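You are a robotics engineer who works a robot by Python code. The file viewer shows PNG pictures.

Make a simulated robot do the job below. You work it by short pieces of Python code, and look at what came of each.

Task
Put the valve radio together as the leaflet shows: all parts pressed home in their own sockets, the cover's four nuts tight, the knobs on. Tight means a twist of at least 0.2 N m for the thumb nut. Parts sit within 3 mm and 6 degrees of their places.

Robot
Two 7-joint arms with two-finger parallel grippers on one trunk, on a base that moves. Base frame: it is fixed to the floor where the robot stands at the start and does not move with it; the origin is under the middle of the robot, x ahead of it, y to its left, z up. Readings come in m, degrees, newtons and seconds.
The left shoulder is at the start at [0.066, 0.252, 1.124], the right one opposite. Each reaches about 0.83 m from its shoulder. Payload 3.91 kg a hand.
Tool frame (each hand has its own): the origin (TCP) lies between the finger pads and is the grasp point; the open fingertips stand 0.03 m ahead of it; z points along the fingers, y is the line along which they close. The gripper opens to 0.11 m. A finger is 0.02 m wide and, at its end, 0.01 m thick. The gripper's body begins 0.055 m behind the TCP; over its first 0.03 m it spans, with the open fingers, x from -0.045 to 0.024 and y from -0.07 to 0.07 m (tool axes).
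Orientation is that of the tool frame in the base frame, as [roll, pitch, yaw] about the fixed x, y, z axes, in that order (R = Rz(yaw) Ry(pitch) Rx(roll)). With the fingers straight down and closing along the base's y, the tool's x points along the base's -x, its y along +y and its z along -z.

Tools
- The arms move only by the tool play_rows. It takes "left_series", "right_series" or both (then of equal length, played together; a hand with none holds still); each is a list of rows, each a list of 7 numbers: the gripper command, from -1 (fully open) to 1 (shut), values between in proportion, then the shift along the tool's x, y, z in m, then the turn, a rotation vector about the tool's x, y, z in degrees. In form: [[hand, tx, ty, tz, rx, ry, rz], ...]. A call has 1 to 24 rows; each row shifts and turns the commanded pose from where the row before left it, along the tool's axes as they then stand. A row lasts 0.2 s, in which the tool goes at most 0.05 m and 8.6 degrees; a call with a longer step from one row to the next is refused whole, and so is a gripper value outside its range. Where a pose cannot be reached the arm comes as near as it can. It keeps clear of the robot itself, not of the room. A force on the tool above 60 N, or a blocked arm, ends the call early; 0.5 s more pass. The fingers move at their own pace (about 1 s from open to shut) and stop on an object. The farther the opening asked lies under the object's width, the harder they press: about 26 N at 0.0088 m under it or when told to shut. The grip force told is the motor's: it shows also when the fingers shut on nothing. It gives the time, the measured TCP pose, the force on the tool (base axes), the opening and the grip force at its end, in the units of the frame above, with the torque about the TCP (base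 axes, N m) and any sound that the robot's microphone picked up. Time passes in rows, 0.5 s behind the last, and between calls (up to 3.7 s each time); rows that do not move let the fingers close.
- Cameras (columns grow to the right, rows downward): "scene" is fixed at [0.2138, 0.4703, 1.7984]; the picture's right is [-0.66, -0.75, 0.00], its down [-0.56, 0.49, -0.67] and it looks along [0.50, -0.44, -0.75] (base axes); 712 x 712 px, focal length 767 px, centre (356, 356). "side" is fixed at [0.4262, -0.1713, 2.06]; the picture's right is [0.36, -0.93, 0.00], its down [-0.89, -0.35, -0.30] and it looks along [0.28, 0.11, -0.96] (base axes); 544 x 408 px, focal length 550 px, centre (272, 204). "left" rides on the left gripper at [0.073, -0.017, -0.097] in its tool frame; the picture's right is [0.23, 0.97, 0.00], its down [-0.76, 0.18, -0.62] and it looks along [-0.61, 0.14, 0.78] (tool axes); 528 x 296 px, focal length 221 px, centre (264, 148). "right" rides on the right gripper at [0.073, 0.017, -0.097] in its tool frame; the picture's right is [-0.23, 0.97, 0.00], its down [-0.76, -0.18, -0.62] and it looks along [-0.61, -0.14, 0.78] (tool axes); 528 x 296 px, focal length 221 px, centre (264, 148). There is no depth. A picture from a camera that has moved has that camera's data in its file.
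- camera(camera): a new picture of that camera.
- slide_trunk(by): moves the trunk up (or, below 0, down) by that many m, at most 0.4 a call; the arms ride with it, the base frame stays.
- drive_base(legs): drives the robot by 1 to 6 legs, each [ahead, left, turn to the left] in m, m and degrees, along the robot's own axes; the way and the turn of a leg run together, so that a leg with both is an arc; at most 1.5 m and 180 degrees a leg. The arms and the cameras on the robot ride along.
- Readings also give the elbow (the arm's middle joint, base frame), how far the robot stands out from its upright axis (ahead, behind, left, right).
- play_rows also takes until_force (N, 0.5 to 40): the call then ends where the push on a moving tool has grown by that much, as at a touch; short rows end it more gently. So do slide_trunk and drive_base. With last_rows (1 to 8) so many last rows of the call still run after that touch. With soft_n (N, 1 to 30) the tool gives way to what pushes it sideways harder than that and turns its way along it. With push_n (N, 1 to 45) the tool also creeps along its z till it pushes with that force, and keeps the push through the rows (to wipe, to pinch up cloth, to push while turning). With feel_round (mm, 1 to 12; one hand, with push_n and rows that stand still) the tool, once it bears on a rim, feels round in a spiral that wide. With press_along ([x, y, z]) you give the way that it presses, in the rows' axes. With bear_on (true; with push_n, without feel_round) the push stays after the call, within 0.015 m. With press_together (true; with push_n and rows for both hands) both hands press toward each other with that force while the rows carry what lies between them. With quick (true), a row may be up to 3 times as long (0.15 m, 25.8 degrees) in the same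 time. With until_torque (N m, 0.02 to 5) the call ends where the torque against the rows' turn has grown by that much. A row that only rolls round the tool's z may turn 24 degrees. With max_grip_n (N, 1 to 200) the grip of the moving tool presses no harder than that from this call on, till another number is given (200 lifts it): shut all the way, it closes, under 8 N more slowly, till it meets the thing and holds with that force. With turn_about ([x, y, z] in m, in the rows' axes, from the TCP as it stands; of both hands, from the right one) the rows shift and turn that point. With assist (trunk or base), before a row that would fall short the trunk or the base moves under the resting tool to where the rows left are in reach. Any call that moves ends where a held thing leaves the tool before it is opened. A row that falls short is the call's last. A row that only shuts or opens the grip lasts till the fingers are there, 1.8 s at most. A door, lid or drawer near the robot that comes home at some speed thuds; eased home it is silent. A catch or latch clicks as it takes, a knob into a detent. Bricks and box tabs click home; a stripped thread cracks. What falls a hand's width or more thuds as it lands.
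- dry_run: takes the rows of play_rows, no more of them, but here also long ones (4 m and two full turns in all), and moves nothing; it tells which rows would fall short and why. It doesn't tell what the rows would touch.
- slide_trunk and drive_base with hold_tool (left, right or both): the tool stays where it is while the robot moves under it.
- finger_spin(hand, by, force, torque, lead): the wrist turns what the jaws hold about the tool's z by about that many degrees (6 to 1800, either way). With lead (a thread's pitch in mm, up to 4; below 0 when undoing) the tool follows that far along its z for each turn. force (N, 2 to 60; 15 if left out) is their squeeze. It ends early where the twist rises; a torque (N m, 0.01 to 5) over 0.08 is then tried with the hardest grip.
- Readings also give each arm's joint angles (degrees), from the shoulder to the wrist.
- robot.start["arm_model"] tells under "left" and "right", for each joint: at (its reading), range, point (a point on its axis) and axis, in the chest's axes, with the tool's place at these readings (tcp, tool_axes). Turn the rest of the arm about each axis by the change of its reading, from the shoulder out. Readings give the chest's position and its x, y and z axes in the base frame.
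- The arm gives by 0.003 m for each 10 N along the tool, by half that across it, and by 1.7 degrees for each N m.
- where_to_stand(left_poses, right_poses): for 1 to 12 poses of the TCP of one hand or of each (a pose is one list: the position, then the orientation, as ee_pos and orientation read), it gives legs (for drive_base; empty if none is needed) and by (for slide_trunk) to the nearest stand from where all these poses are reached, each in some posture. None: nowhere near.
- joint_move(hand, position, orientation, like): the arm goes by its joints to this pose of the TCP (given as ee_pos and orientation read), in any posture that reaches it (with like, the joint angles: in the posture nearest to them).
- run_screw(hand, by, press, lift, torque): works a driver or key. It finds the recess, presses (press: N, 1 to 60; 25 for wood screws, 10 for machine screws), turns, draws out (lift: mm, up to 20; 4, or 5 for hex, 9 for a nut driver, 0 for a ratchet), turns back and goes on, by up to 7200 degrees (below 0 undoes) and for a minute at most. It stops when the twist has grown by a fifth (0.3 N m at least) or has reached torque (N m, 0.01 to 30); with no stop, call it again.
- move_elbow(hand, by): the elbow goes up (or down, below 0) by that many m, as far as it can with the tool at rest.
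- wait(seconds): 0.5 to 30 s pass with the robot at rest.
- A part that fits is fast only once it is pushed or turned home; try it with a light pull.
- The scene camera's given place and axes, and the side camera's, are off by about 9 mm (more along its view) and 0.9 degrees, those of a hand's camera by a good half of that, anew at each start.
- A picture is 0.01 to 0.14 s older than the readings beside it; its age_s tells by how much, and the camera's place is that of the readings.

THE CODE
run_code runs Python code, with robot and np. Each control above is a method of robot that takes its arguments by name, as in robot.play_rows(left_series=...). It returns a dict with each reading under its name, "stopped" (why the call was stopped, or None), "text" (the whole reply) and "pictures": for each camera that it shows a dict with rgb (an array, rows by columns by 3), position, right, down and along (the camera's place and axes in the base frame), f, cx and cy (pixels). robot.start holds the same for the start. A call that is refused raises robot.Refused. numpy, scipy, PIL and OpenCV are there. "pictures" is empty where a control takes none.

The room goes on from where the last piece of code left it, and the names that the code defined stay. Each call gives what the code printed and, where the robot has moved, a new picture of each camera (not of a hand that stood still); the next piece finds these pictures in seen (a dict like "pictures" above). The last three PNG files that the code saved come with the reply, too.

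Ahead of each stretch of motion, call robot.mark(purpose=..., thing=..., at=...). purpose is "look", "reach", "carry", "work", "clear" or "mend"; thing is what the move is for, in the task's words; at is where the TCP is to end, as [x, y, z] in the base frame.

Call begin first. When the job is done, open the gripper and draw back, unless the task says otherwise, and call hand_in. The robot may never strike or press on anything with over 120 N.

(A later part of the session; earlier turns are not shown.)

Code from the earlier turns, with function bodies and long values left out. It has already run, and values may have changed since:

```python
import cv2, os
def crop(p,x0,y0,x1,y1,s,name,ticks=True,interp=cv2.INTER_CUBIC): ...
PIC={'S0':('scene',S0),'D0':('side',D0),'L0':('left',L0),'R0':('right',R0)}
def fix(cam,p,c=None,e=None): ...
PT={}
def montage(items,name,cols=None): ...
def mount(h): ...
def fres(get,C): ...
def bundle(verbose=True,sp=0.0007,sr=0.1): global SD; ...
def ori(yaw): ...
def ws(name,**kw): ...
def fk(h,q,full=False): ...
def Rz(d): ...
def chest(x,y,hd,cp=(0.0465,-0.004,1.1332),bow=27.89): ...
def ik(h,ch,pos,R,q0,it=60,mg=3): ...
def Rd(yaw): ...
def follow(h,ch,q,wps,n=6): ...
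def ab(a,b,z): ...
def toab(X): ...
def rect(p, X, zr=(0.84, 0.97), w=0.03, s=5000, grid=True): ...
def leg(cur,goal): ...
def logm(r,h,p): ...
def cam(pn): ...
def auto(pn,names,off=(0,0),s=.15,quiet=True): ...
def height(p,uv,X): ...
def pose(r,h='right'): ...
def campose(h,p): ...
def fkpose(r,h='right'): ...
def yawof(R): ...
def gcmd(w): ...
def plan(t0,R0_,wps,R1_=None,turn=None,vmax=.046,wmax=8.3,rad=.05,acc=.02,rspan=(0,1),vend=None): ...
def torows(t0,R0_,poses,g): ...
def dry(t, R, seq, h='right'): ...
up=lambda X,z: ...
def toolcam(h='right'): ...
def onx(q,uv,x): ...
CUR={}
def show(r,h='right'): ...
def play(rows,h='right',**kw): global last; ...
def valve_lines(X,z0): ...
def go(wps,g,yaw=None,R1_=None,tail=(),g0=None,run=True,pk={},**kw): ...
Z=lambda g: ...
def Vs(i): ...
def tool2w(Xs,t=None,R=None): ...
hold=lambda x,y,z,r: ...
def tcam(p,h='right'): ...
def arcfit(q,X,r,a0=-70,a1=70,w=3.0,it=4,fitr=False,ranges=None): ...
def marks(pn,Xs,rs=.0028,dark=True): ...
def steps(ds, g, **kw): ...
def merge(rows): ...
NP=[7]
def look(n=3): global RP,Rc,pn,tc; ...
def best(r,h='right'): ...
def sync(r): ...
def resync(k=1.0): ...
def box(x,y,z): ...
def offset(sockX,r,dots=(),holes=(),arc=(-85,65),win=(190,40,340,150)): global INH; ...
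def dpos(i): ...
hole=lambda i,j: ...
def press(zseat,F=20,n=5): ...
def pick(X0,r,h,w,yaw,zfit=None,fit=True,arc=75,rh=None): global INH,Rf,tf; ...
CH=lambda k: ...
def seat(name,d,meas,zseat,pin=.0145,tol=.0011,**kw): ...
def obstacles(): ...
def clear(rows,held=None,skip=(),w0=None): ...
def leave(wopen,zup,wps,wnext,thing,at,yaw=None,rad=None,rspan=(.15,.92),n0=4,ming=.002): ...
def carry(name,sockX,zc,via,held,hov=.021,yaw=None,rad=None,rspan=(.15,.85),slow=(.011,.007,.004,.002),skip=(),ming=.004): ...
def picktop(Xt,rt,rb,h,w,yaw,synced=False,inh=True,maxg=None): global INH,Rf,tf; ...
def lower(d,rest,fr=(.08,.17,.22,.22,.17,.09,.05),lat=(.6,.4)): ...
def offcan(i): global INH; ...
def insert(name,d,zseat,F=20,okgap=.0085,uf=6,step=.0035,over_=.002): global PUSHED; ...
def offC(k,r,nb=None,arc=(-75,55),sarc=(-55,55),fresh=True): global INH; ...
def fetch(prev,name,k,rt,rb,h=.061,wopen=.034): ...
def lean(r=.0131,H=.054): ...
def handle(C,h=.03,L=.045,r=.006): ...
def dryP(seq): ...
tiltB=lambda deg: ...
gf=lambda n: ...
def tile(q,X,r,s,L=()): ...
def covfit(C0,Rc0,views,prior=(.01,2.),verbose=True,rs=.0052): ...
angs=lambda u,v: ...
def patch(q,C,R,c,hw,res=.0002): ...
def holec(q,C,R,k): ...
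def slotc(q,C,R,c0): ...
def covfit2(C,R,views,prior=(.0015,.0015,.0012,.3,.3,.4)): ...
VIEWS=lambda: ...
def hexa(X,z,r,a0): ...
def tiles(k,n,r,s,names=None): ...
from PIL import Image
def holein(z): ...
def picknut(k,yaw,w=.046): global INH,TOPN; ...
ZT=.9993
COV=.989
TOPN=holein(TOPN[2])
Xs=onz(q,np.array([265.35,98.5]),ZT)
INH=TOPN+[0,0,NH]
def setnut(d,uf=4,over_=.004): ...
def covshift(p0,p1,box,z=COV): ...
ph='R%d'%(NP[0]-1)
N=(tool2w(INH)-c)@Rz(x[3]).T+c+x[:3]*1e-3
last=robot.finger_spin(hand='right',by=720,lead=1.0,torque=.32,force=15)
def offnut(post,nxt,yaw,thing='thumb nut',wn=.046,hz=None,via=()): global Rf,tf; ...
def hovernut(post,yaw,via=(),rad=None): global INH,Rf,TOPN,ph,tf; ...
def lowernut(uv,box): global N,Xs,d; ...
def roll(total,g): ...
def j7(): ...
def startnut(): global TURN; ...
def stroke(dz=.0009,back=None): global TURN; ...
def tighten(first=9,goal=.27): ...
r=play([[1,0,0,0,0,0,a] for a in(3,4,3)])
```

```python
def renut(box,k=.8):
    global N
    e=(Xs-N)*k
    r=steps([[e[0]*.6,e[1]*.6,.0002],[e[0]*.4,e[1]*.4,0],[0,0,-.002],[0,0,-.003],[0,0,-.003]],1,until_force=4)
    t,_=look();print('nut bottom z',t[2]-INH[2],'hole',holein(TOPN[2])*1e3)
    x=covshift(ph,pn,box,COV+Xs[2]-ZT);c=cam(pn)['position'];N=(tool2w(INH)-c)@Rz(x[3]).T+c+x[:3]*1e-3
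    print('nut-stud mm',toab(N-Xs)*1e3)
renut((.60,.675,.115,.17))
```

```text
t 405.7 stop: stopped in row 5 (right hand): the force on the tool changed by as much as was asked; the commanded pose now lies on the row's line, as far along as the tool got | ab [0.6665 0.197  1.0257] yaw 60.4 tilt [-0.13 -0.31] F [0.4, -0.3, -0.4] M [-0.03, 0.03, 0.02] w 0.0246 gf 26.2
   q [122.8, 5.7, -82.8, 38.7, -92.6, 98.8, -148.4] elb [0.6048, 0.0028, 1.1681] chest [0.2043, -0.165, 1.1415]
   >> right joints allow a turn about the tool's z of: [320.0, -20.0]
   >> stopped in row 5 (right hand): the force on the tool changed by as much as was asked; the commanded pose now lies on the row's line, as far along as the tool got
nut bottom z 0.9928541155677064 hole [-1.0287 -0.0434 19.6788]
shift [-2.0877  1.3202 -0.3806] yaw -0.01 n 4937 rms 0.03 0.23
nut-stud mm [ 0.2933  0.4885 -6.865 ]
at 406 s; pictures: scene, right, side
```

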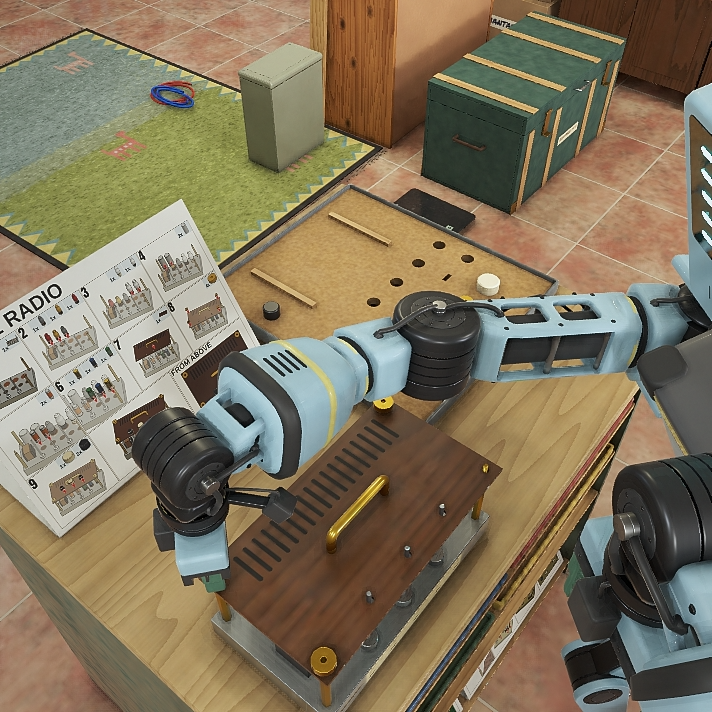

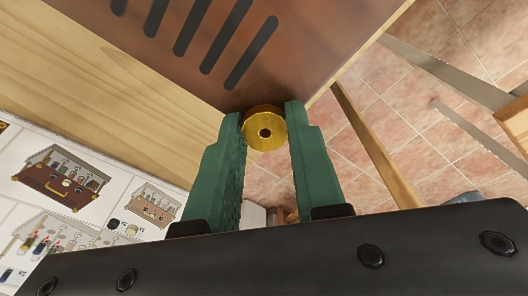

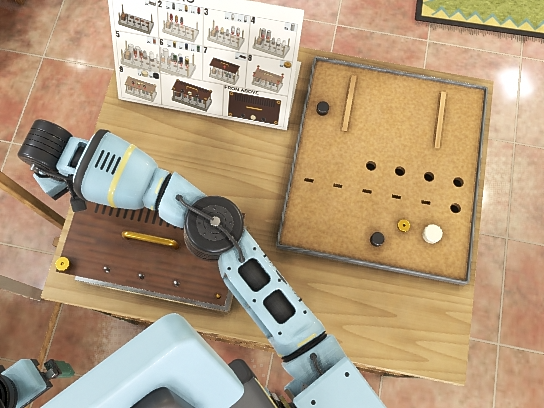

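```python
def startnut(ecc=0):
    global TURN
    robot.mark(purpose='work',thing='thumb nut',at=[float(x) for x in up(Xs,COV+INH[2])])
    rows=roll(162-j7(),1);j0=j7()
    try: r=play(rows,push_n=3,until_torque=.12,**(dict(turn_about=[float(ecc),0,0]) if ecc else {}))
    except robot.Refused as e:
        print('refused',e);return None
    TURN=j7()-j0
    t,_=look();print('turned',TURN,'nut bottom z',t[2]-INH[2],'hole',holein(TOPN[2])*1e3);return r
r=startnut(-.0008)
```

```text
t 410.0 stop: None | ab [0.6679 0.1966 1.024 ] yaw 109.6 tilt [0.05 0.1 ] F [1.0, 0.7, 2.8] M [0.0, 0.03, 0.02] w 0.0245 gf 26.4
   q [121.9, 5.2, -80.4, 37.8, -95.1, 99.9, 161.8] elb [0.6003, 0.0016, 1.1638] chest [0.2042, -0.1651, 1.1415]
   >> right joints allow a turn about the tool's z of: [10.0, -330.0]
turned 310.20000000000005 nut bottom z 0.9916583707166549 hole [-1.1553 -0.0764 19.6788]
at 410 s; pictures: scene, right, side
```

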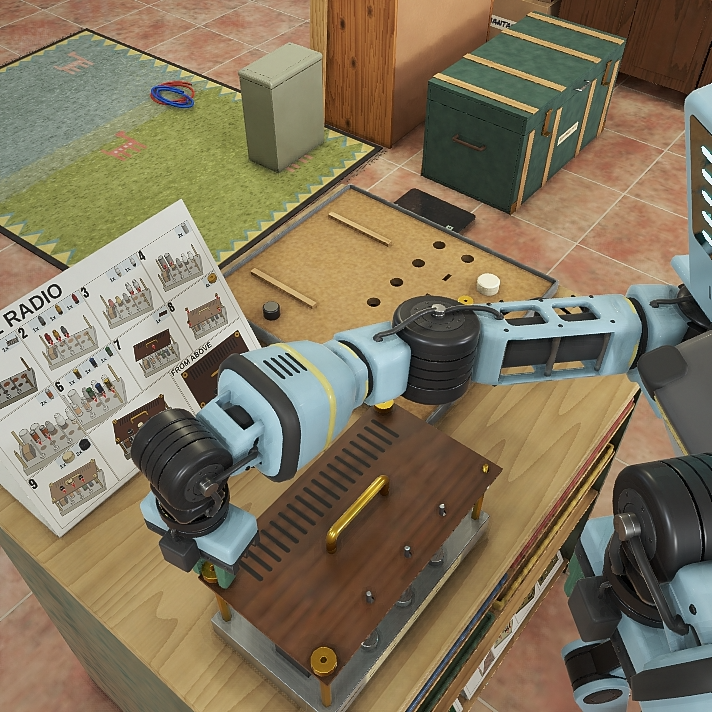

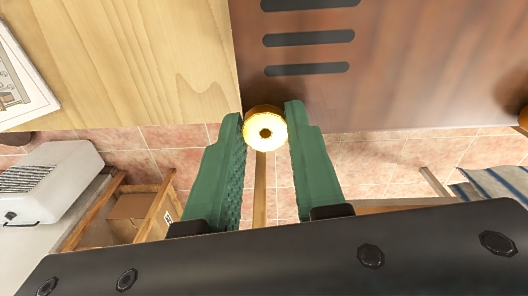

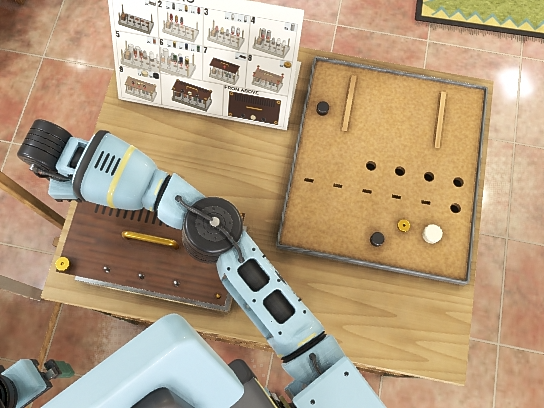

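```python
def stroke(dz=0.,lat=(0,0),fw=None,ut=.12):
    global TURN
    Rm=pose(last)[1];F=np.array(last['right_wrist_force']);F[2]=0
    e=(Rm.T@F*.00012 if np.linalg.norm(F)>2 else np.zeros(3))+np.r_[lat,0]
    gO=gcmd(.035);rows=roll(-162-j7(),gO)
    rows[0][1:4]=[float(e[0]),float(e[1]),dz]
    r=play([Z(gO)]+rows+[Z(gcmd(.0155))])
    if r['stopped']: return r
    j0=j7();r=play(roll(162-j0,gcmd(.0155)) if fw is None else fw,until_torque=ut);TURN+=j7()-j0
    t,_=look(2);print('turned',round(TURN),'tcp',toab(t),'hole',holein(TOPN[2])*1e3);return r
def rundown(lat=(0,0),dz=0.):
    for i in range(3):
        r=stroke(dz=dz if i==0 else 0.,lat=lat if i==0 else (0,0))
        if r['stopped'] or abs(r['right_moment'][2])>.11 or np.linalg.norm(r['right_wrist_force'])>8: return False
    return True
ok=rundown((-.0008,0),-.0005);print(ok)
crop(RP,215,80,315,170,10,'a.png')
```

```text
t 414.6 stop: None | ab [0.6677 0.1975 1.0225] yaw 73.9 tilt [ 0.01 -0.02] F [-0.6, -0.4, 0.3] M [0.0, -0.01, 0.04] w 0.0245 gf 22.8
   q [122.9, 5.1, -83.9, 37.4, -91.8, 98.6, -162.6] elb [0.5984, 0.0022, 1.1664] chest [0.2043, -0.165, 1.1415]
   >> right joints allow a turn about the tool's z of: [330.0, -10.0]
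t 418.2 stop: None | ab [0.6679 0.1976 1.0217] yaw 108.9 tilt [-0.01 -0.14] F [-3.7, -3.3, 1.3] M [-0.01, 0.0, 0.02] w 0.0245 gf 23.1
   q [122.2, 5.2, -81.9, 37.7, -93.7, 99.1, 162.5] elb [0.6035, 0.0025, 1.1647] chest [0.2043, -0.1652, 1.1415]
   >> right joints allow a turn about the tool's z of: [10.0, -330.0]
turned 635 tcp [0.6676 0.1979 1.0213] hole [-1.2361 -0.2984 19.6788]
t 423.1 stop: None | ab [0.6679 0.1966 1.0234] yaw 73.8 tilt [0.24 0.12] F [-0.4, 0.3, 0.1] M [0.03, -0.02, 0.05] w 0.025 gf 24.2
   q [123.1, 5.2, -84.4, 37.7, -91.5, 98.6, -162.3] elb [0.6016, 0.0049, 1.1694] chest [0.2043, -0.165, 1.1415]
   >> right joints allow a turn about the tool's z of: [330.0, -10.0]
t 427.4 stop: None | ab [0.667  0.1966 1.0234] yaw 109.2 tilt [ 0.08 -0.19] F [-0.7, -1.6, -2.3] M [0.0, -0.02, -0.01] w 0.0249 gf 23.7
   q [122.5, 5.6, -82.5, 38.6, -93.0, 98.9, 162.6] elb [0.6055, 0.0003, 1.1651] chest [0.2044, -0.1649, 1.1415]
   >> right joints allow a turn about the tool's z of: [10.0, -330.0]
turned 960 tcp [0.6669 0.1968 1.0232] hole [-1.1399 -0.2004 19.6788]
t 432.5 stop: None | ab [0.6679 0.1975 1.0244] yaw 74.1 tilt [ 0.15 -0.12] F [1.0, -0.2, 2.5] M [-0.03, 0.01, 0.04] w 0.0251 gf 23.4
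   q [123.2, 5.4, -84.5, 38.1, -91.2, 98.3, -162.5] elb [0.6016, 0.0058, 1.1681] chest [0.2044, -0.1652, 1.1415]
   >> right joints allow a turn about the tool's z of: [330.0, -10.0]
t 436.1 stop: None | ab [0.6681 0.1972 1.0233] yaw 109.3 tilt [-0.08 -0.09] F [-0.4, -0.6, 0.7] M [-0.02, 0.07, 0.04] w 0.0251 gf 23.5
   q [122.7, 5.3, -82.9, 37.8, -92.6, 98.9, 162.2] elb [0.6017, 0.0021, 1.1675] chest [0.2043, -0.165, 1.1415]
   >> right joints allow a turn about the tool's z of: [10.0, -330.0]
turned 1285 tcp [0.6679 0.1974 1.023 ] hole [-0.2045 -0.0019 19.6788]
True
at 436 s; pictures: scene, side, a.png
```

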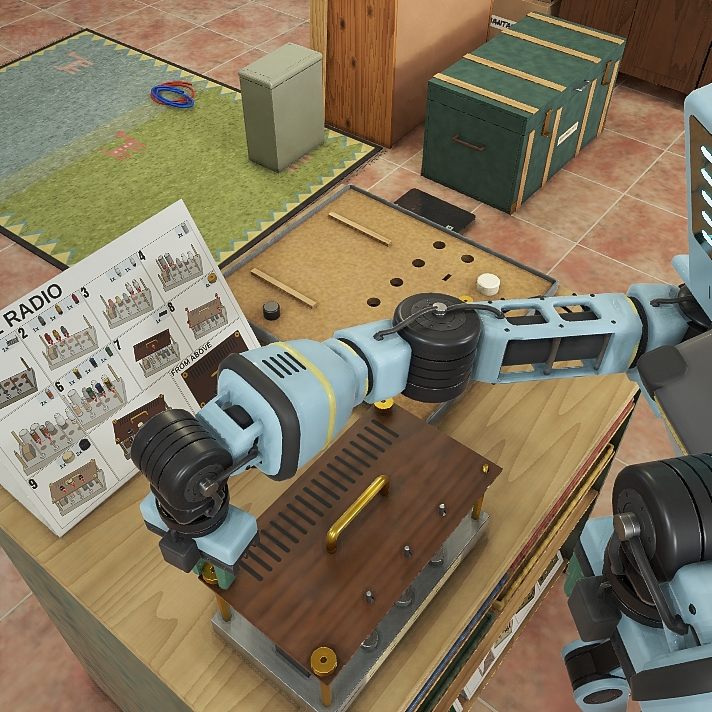

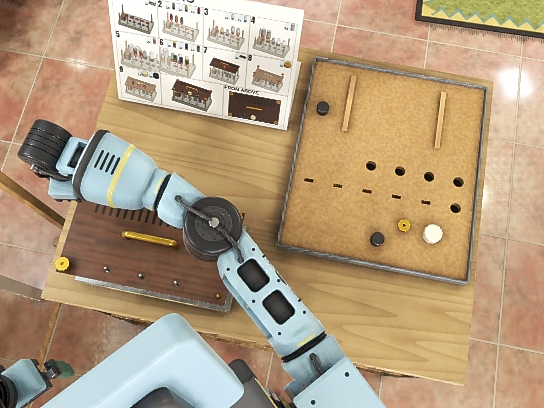

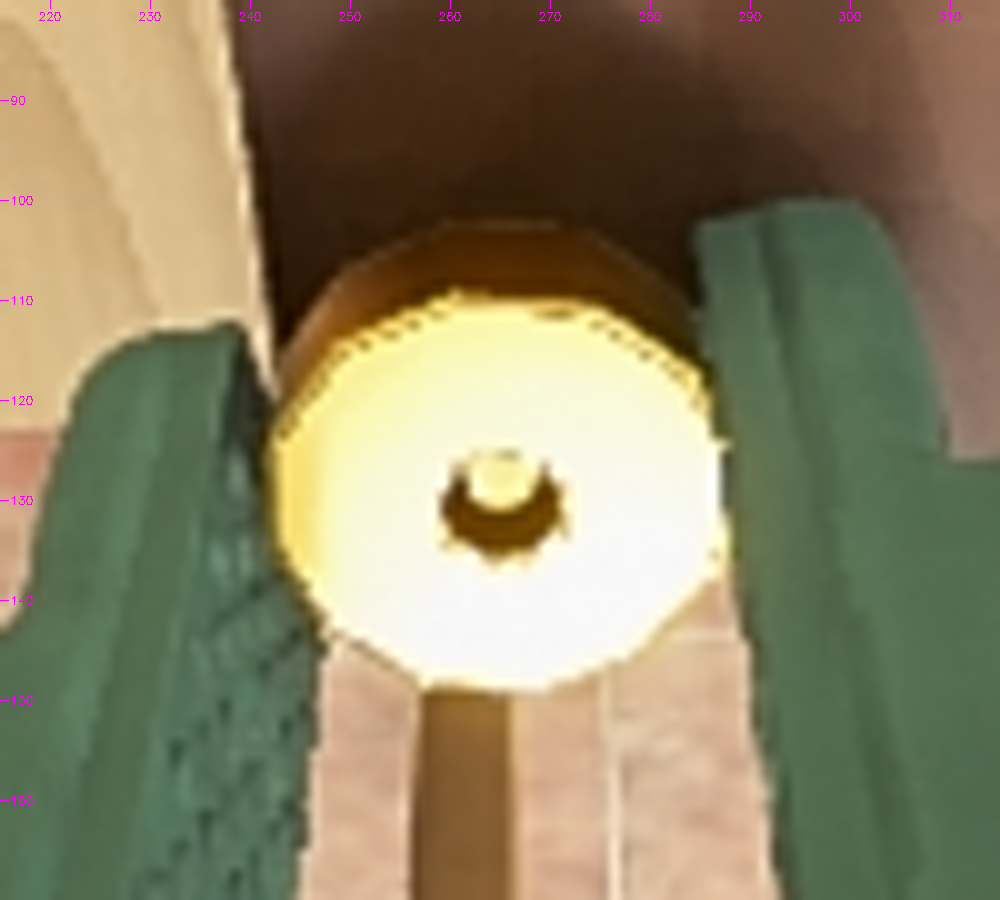

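```python
def finish(total=1485,goal=.29):
    w=np.array([8,18,24,24,24,22,16,11,8,7,6,6,6,6,5,5,4.]);need=total-TURN
    while w.sum()<need: w=np.r_[w[:3],24,w[3:]]
    w=w*need/w.sum()
    r=stroke(fw=[[1,0,0,0,0,0,float(a)] for a in w],ut=.38);M=r['right_moment'][2];log=[(round(TURN),M)];j0=j7()
    for i in range(4):
        if M>=goal: break
        a=8. if M<0 else float(np.clip((.33-M)/.005,7,45));n=max(2,int(np.ceil(a/5.5)))
        r=play([[1,0,0,0,0,0,a/n]]*n);M=r['right_moment'][2];log.append((round(TURN+j7()-j0),M))
        if r['stopped']: break
    print(log);t,_=look(2);print('tcp',toab(t),'hole',holein(TOPN[2])*1e3);crop(RP,215,80,315,170,10,'a.png');return M
M=finish()
```

```text
t 440.6 stop: None | ab [0.6683 0.1977 1.0226] yaw 73.8 tilt [0.19 0.  ] F [0.6, -0.3, -0.7] M [0.03, 0.01, 0.06] w 0.0251 gf 26.5
   q [123.2, 5.0, -84.7, 37.3, -91.2, 98.3, -162.6] elb [0.6033, 0.0021, 1.1689] chest [0.2045, -0.1651, 1.1415]
   >> right joints allow a turn about the tool's z of: [330.0, -10.0]
t 444.5 stop: None | ab [0.6683 0.1972 1.0235] yaw -126.4 tilt [-0.2  0.2] F [1.8, 0.8, -0.1] M [0.01, -0.06, 0.18] w 0.0246 gf 25.0
   q [123.0, 5.4, -84.0, 38.2, -91.9, 98.5, 38.1] elb [0.6009, 0.0035, 1.1699] chest [0.2048, -0.1648, 1.1415]
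   >> right joints allow a turn about the tool's z of: [130.0, -210.0]
turned 1486 tcp [0.6678 0.1971 1.0231] hole [-0.3353  0.0206 19.6788]
t 446.0 stop: None | ab [0.6681 0.197  1.0234] yaw -156.3 tilt [-0.27  0.2 ] F [3.2, -0.2, 0.7] M [-0.01, -0.07, 0.2] w 0.0246 gf 24.4
   q [122.9, 5.3, -83.8, 38.1, -92.1, 98.7, 68.0] elb [0.6044, 0.0021, 1.1699] chest [0.2048, -0.1649, 1.1415]
   >> right joints allow a turn about the tool's z of: [100.0, -240.0]
t 447.3 stop: None | ab [0.6681 0.197  1.0236] yaw 177.7 tilt [-0.19  0.15] F [1.5, -2.0, 0.6] M [0.0, -0.02, 0.31] w 0.0244 gf 25.0
   q [122.9, 5.0, -83.7, 37.4, -92.2, 98.8, 93.5] elb [0.6019, 0.0054, 1.1675] chest [0.2046, -0.1653, 1.1415]
   >> right joints allow a turn about the tool's z of: [80.0, -260.0]
[(1486, 0.18), (1516, 0.2), (1541, 0.31)]
tcp [0.6679 0.1971 1.0232] hole [-0.0916  0.1029 19.6788]
at 447 s; pictures: scene, right, side, a.png
```

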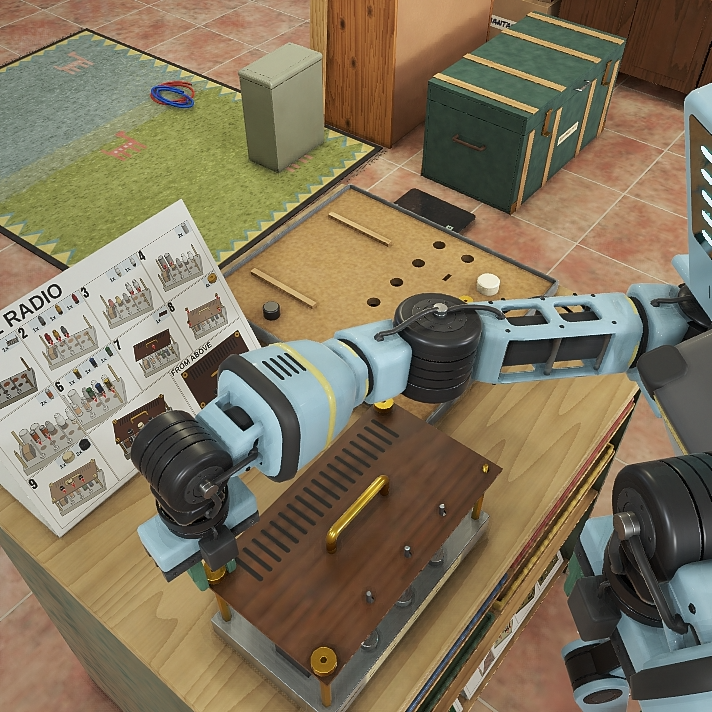

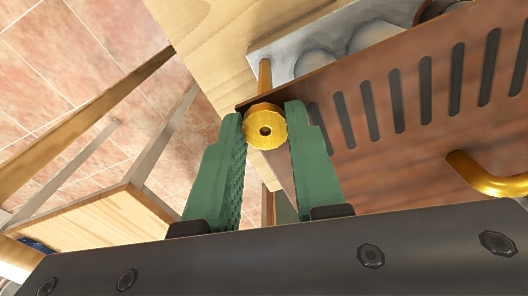

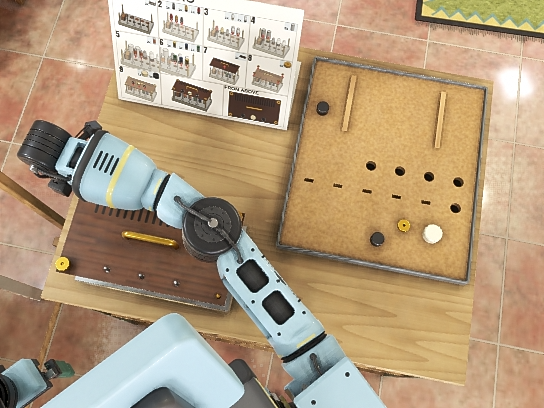

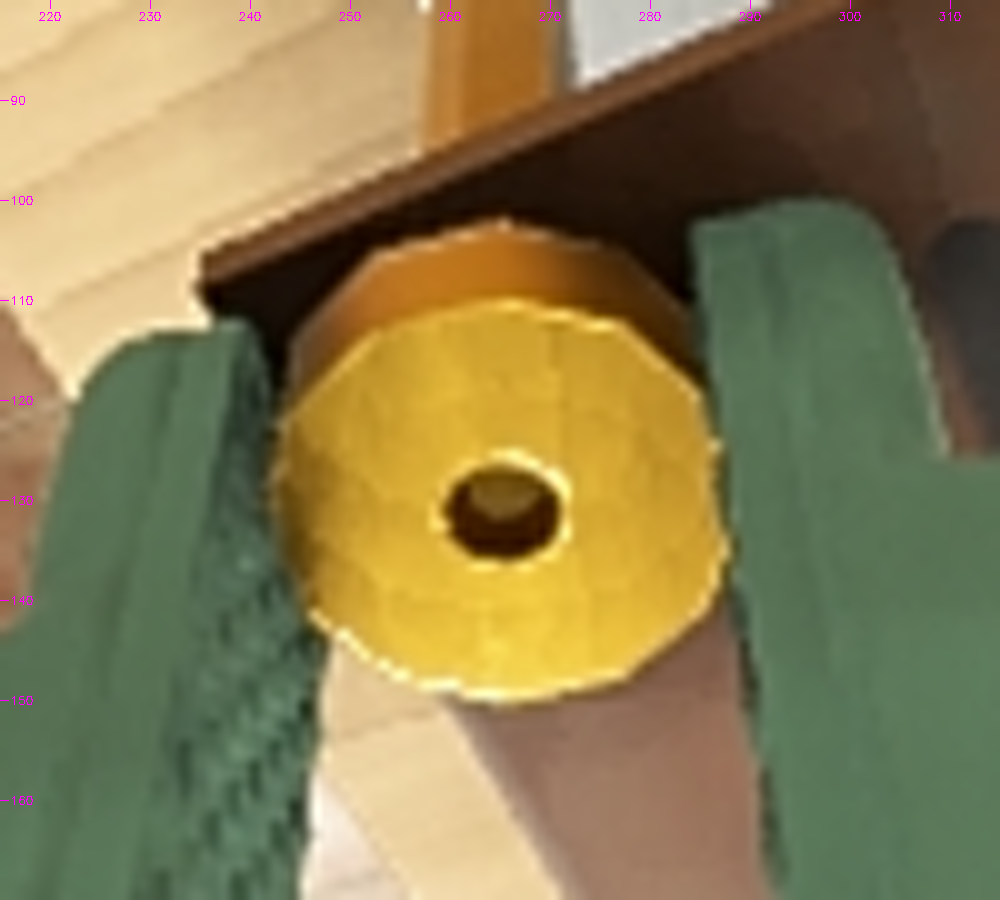

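```python
Ms=[M]
for i in range(2):
    last=robot.wait(seconds=.5);Ms.append(last['right_moment'][2])
print(Ms)
if np.mean(Ms)>=.27:
    if offnut('postFL','nutC',-85): picknut('nutC',-85)
```

```text
[0.31, 0.18, 0.15]
at 448 s; pictures: scene, side
```

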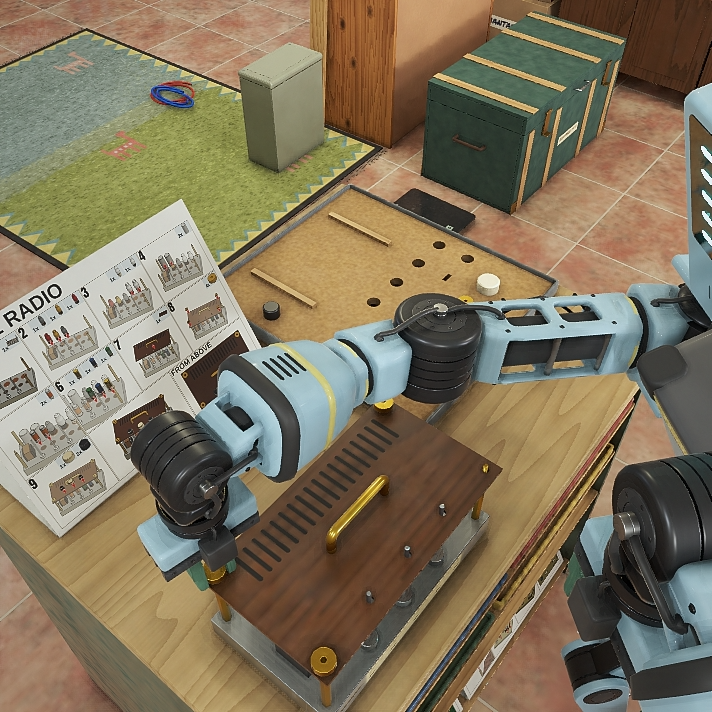

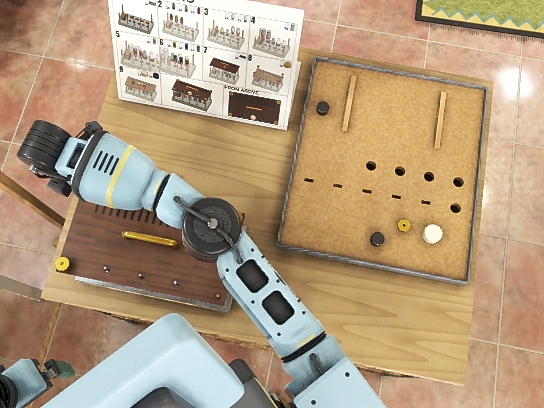

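```python
ims=[]
for k in (NP[0]-1,NP[0]):
    p=PIC['R%d'%k][1];ims.append(cv2.resize(p['rgb'][95:158,232:298],None,fx=14,fy=14,interpolation=cv2.INTER_CUBIC))
Image.fromarray(np.hstack(ims)).save('a.png')
```

```text
at 448 s; pictures: a.png
```

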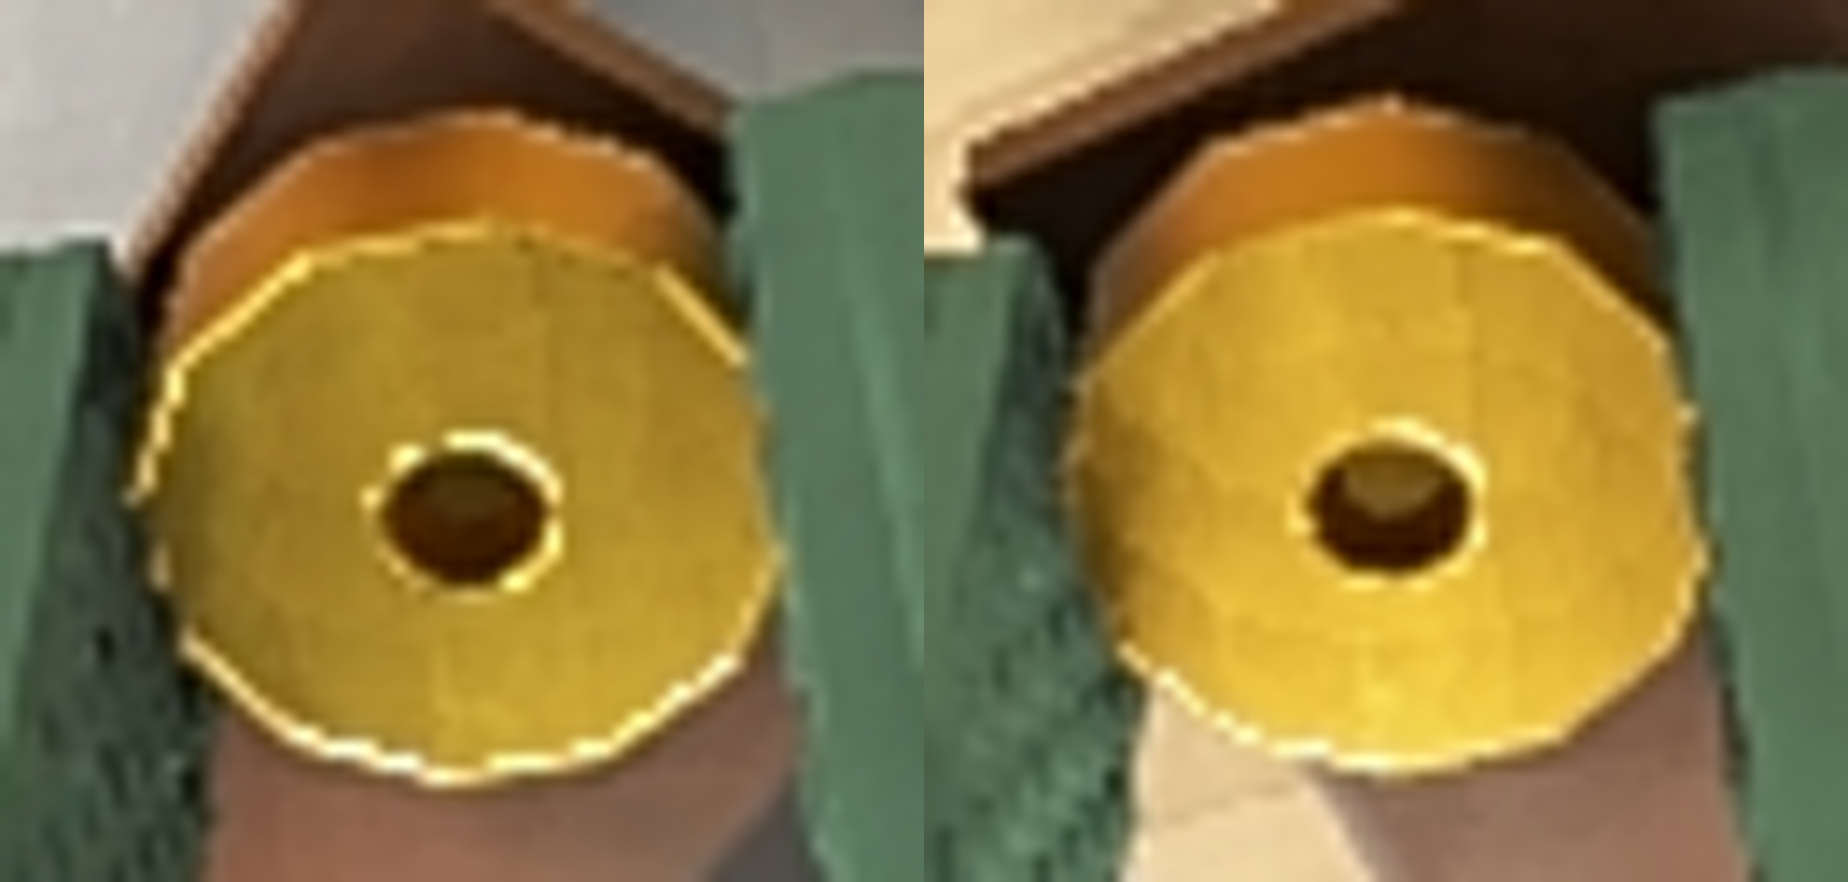

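```python
j0=j7();r=play([[1,0,0,0,0,0,2]]*12,until_torque=.2);print(j7()-j0)
```

```text
t 449.2 stop: stopped in row 3 (right hand): the torque grew by the amount asked; the commanded pose is now the measured one | ab [0.6678 0.197  1.0235] yaw 174.8 tilt [-0.08 -0.11] F [-0.6, -0.6, -0.4] M [-0.02, 0.0, -0.1] w 0.0244 gf 24.8
   q [122.8, 5.3, -83.5, 37.8, -92.0, 98.7, 96.7] elb [0.5992, 0.0055, 1.1661] chest [0.2042, -0.165, 1.1415]
   >> right joints allow a turn about the tool's z of: [70.0, -260.0]
   >> stopped in row 3 (right hand): the torque grew by the amount asked; the commanded pose is now the measured one
2.799999999999997
at 449 s; pictures: scene, side
```

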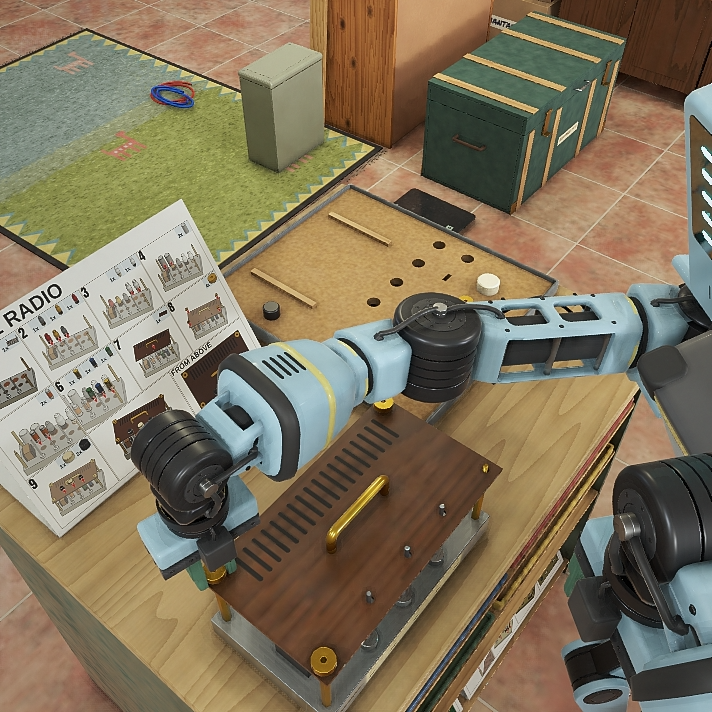

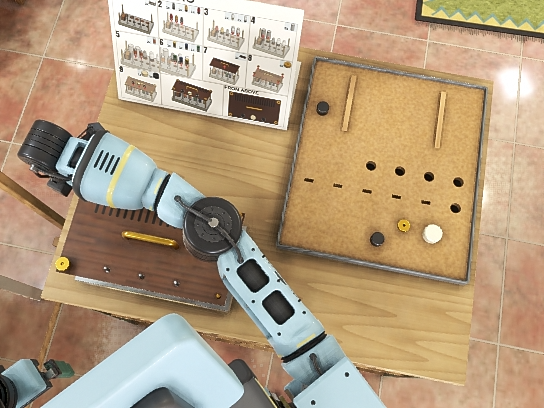

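```python
if offnut('postFL','nutC',-45): picknut('nutC',-45)
```

```text
gaps mm [(('npostFL', 'f1'), 4), (('npostFL', 'f-1'), 6), (('postFL', 'f1'), 11), (('postFL', 'f-1'), 13)]
t 449.8 stop: None | ab [0.6681 0.197  1.0234] yaw 174.9 tilt [-0.08 -0.12] F [0.3, 0.1, 0.7] M [0.02, -0.01, 0.0] w 0.0357 gf 0.0
   q [122.8, 5.3, -83.5, 37.7, -92.0, 98.7, 96.5] elb [0.5992, 0.0055, 1.1661] chest [0.2043, -0.165, 1.1415]
   >> right joints allow a turn about the tool's z of: [70.0, -260.0]
t 454.9 stop: None | ab [ 0.7698 -0.4693  0.9262] yaw -43.9 tilt [ 0.04 -0.17] F [0.2, 1.1, -1.0] M [0.02, -0.01, 0.01] w 0.0456 gf 0.0
   q [109.5, 118.7, -87.3, 111.2, -88.2, 84.4, -84.7] elb [0.6244, -0.5488, 1.1478] chest [0.2057, -0.1632, 1.1345]
   >> right joints allow a turn about the tool's z of: [250.0, -80.0]
   rows 23 err mm [12.9  1.1 -1.2]
nut at [ 0.7573 -0.4705  0.8722] dev [ 0.1122 -0.042   0.    ]
t 456.5 stop: None | ab [ 0.758  -0.4703  0.8928] yaw -44.0 tilt [0.01 0.16] F [0.7, 0.6, 0.2] M [0.0, 0.0, 0.0] w 0.0243 gf 26.4
   q [109.5, 119.7, -93.0, 113.1, -90.1, 78.9, -83.9] elb [0.6168, -0.5528, 1.1439] chest [0.2046, -0.163, 1.1322]
   >> right joints allow a turn about the tool's z of: [250.0, -80.0]
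   rows 4 err mm [0.7 0.2 0.4]
in hand [ 0.1975  0.0252 33.3971]
at 457 s; pictures: scene, right, side, c.png
```

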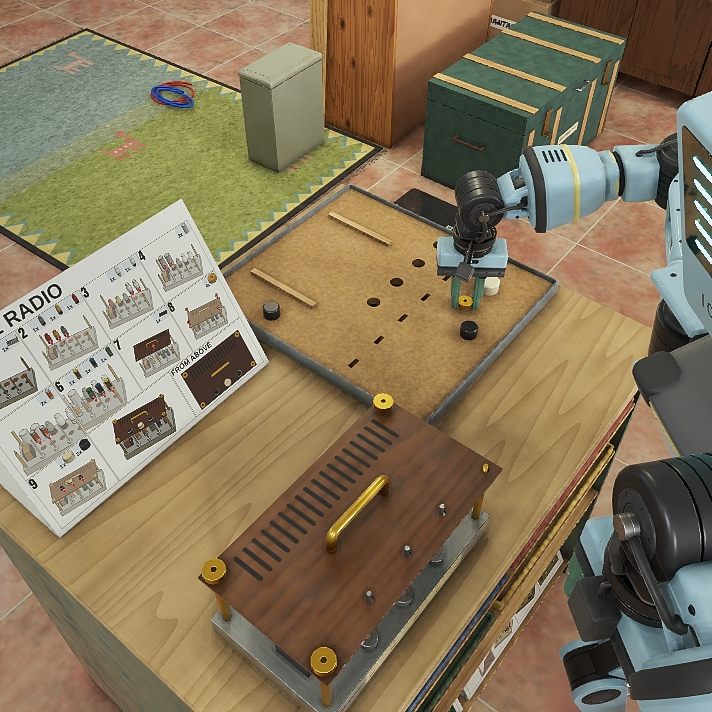

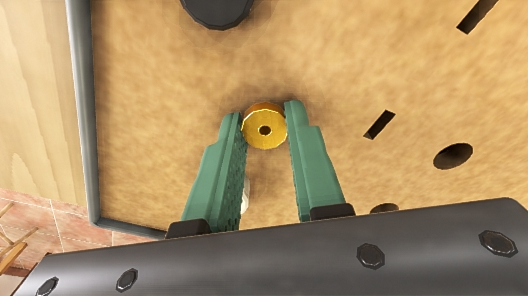

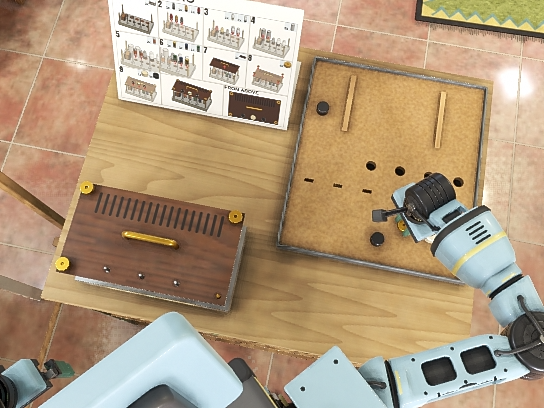

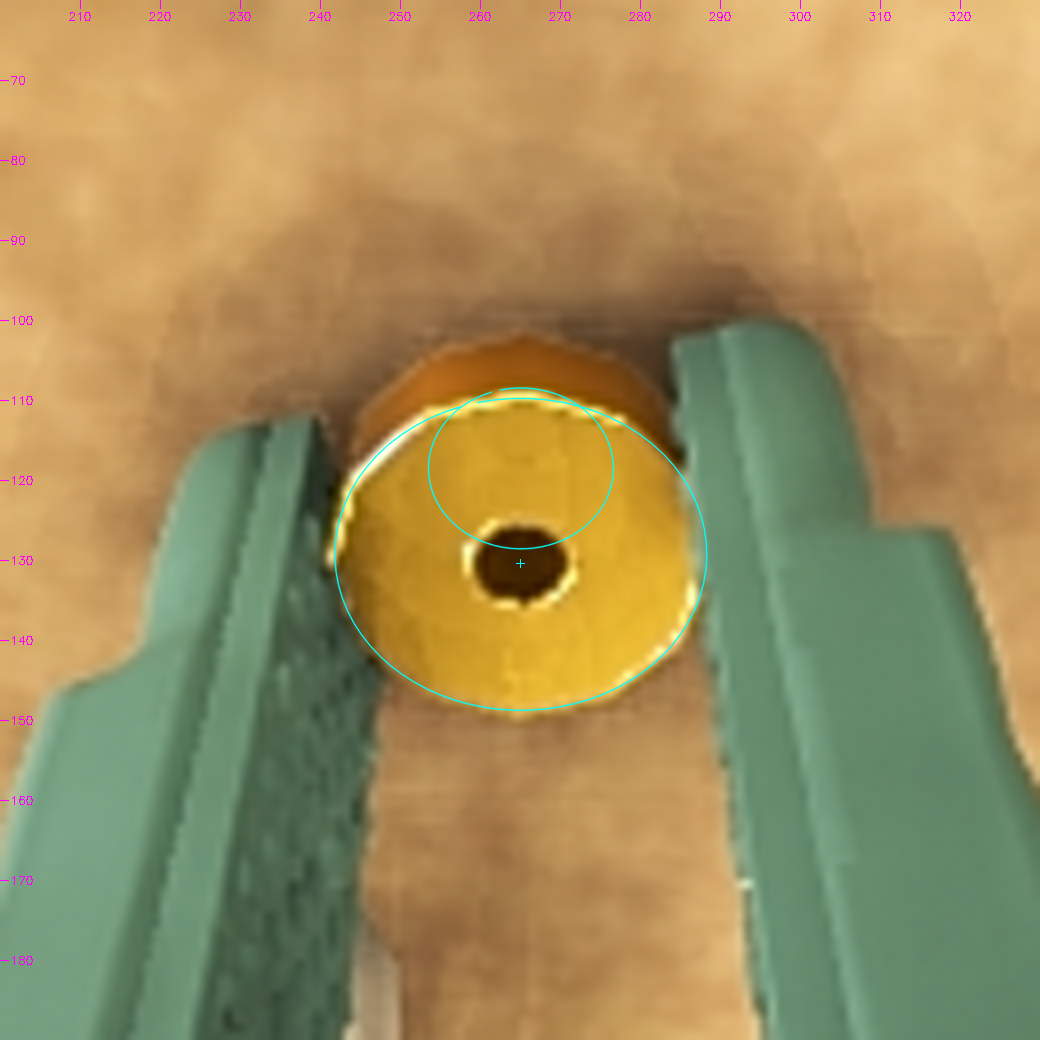

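```python
tf,Rf=look();y=yawof(Rf);print(y);CUR['R']=Rd(y);CUR['yaw']=y;CUR['t']=.5*(CUR['t']+tf)
# check that the wrist can roll through its whole range at that stud
t0,R0=CUR['t'],CUR['R'];ps=[(up(t0,1.08),Rd(0)),(up(PT['postNR'],1.08),Rd(85)),(up(PT['postNR'],1.025),Rd(85))]
print(robot.dry_run(right_series=torows(t0,R0,ps,1)+[[1,0,0,0,0,0,24]]*12)['text'])
print(robot.dry_run(right_series=torows(t0,R0,ps,1)+[[1,0,0,0,0,0,-8]]*8)['text'])
```

```text
-44.026261722876164
every row is in reach
right hand would fall short: row 11 (row 11: joint 6, 7 at its end (1 is at the shoulder); short by 0.001 m and 6.0 degrees; another posture of the arm reaches the last pose; with assist the robot looks for a place from which the rows are in reach)
at 457 s; pictures: scene, side
```

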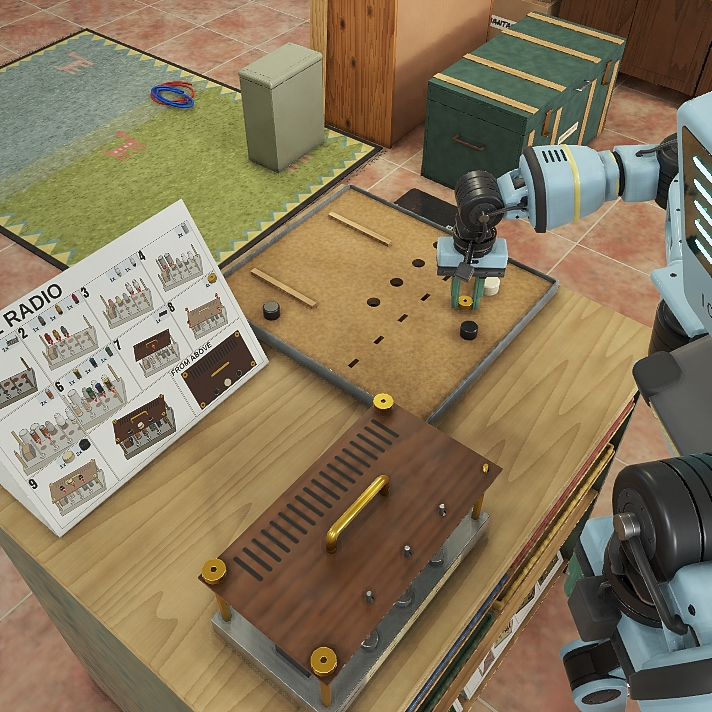

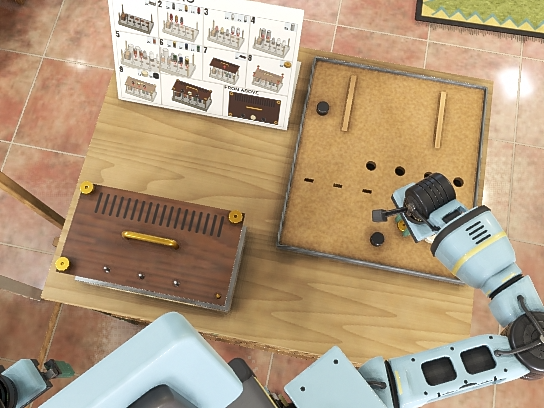

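```python
hovernut('postNR',92)
```

```text
gaps mm [(('cov00', 'part'), 10), (('cov01', 'part'), 10), (('cov10', 'part'), 10), (('cov00', 'f1'), 13)]
t 461.7 stop: None | ab [ 0.5117 -0.1115  1.0644] yaw 91.5 tilt [0.02 0.04] F [0.3, -0.2, -0.8] M [0.0, -0.01, 0.0] w 0.0243 gf 25.6
   q [-1.5, 135.5, 51.2, 134.8, -53.9, 71.4, -143.2] elb [0.6884, -0.2689, 1.3363] chest [0.2045, -0.1631, 1.1322]
   >> right joints allow a turn about the tool's z of: [320.0, -30.0]
   rows 24 err mm [  3.7   1.2 -11.3]
   err mm [3.7 1.2 0.7]
[ 0.5113 -0.1111  1.0641] [ 0.6759 -0.6676  0.4214]
[ 0.1476  0.1219 20.5971]
expected px [267.2483  92.7019]
at 462 s; pictures: scene, right, side, a.png, b.png
```

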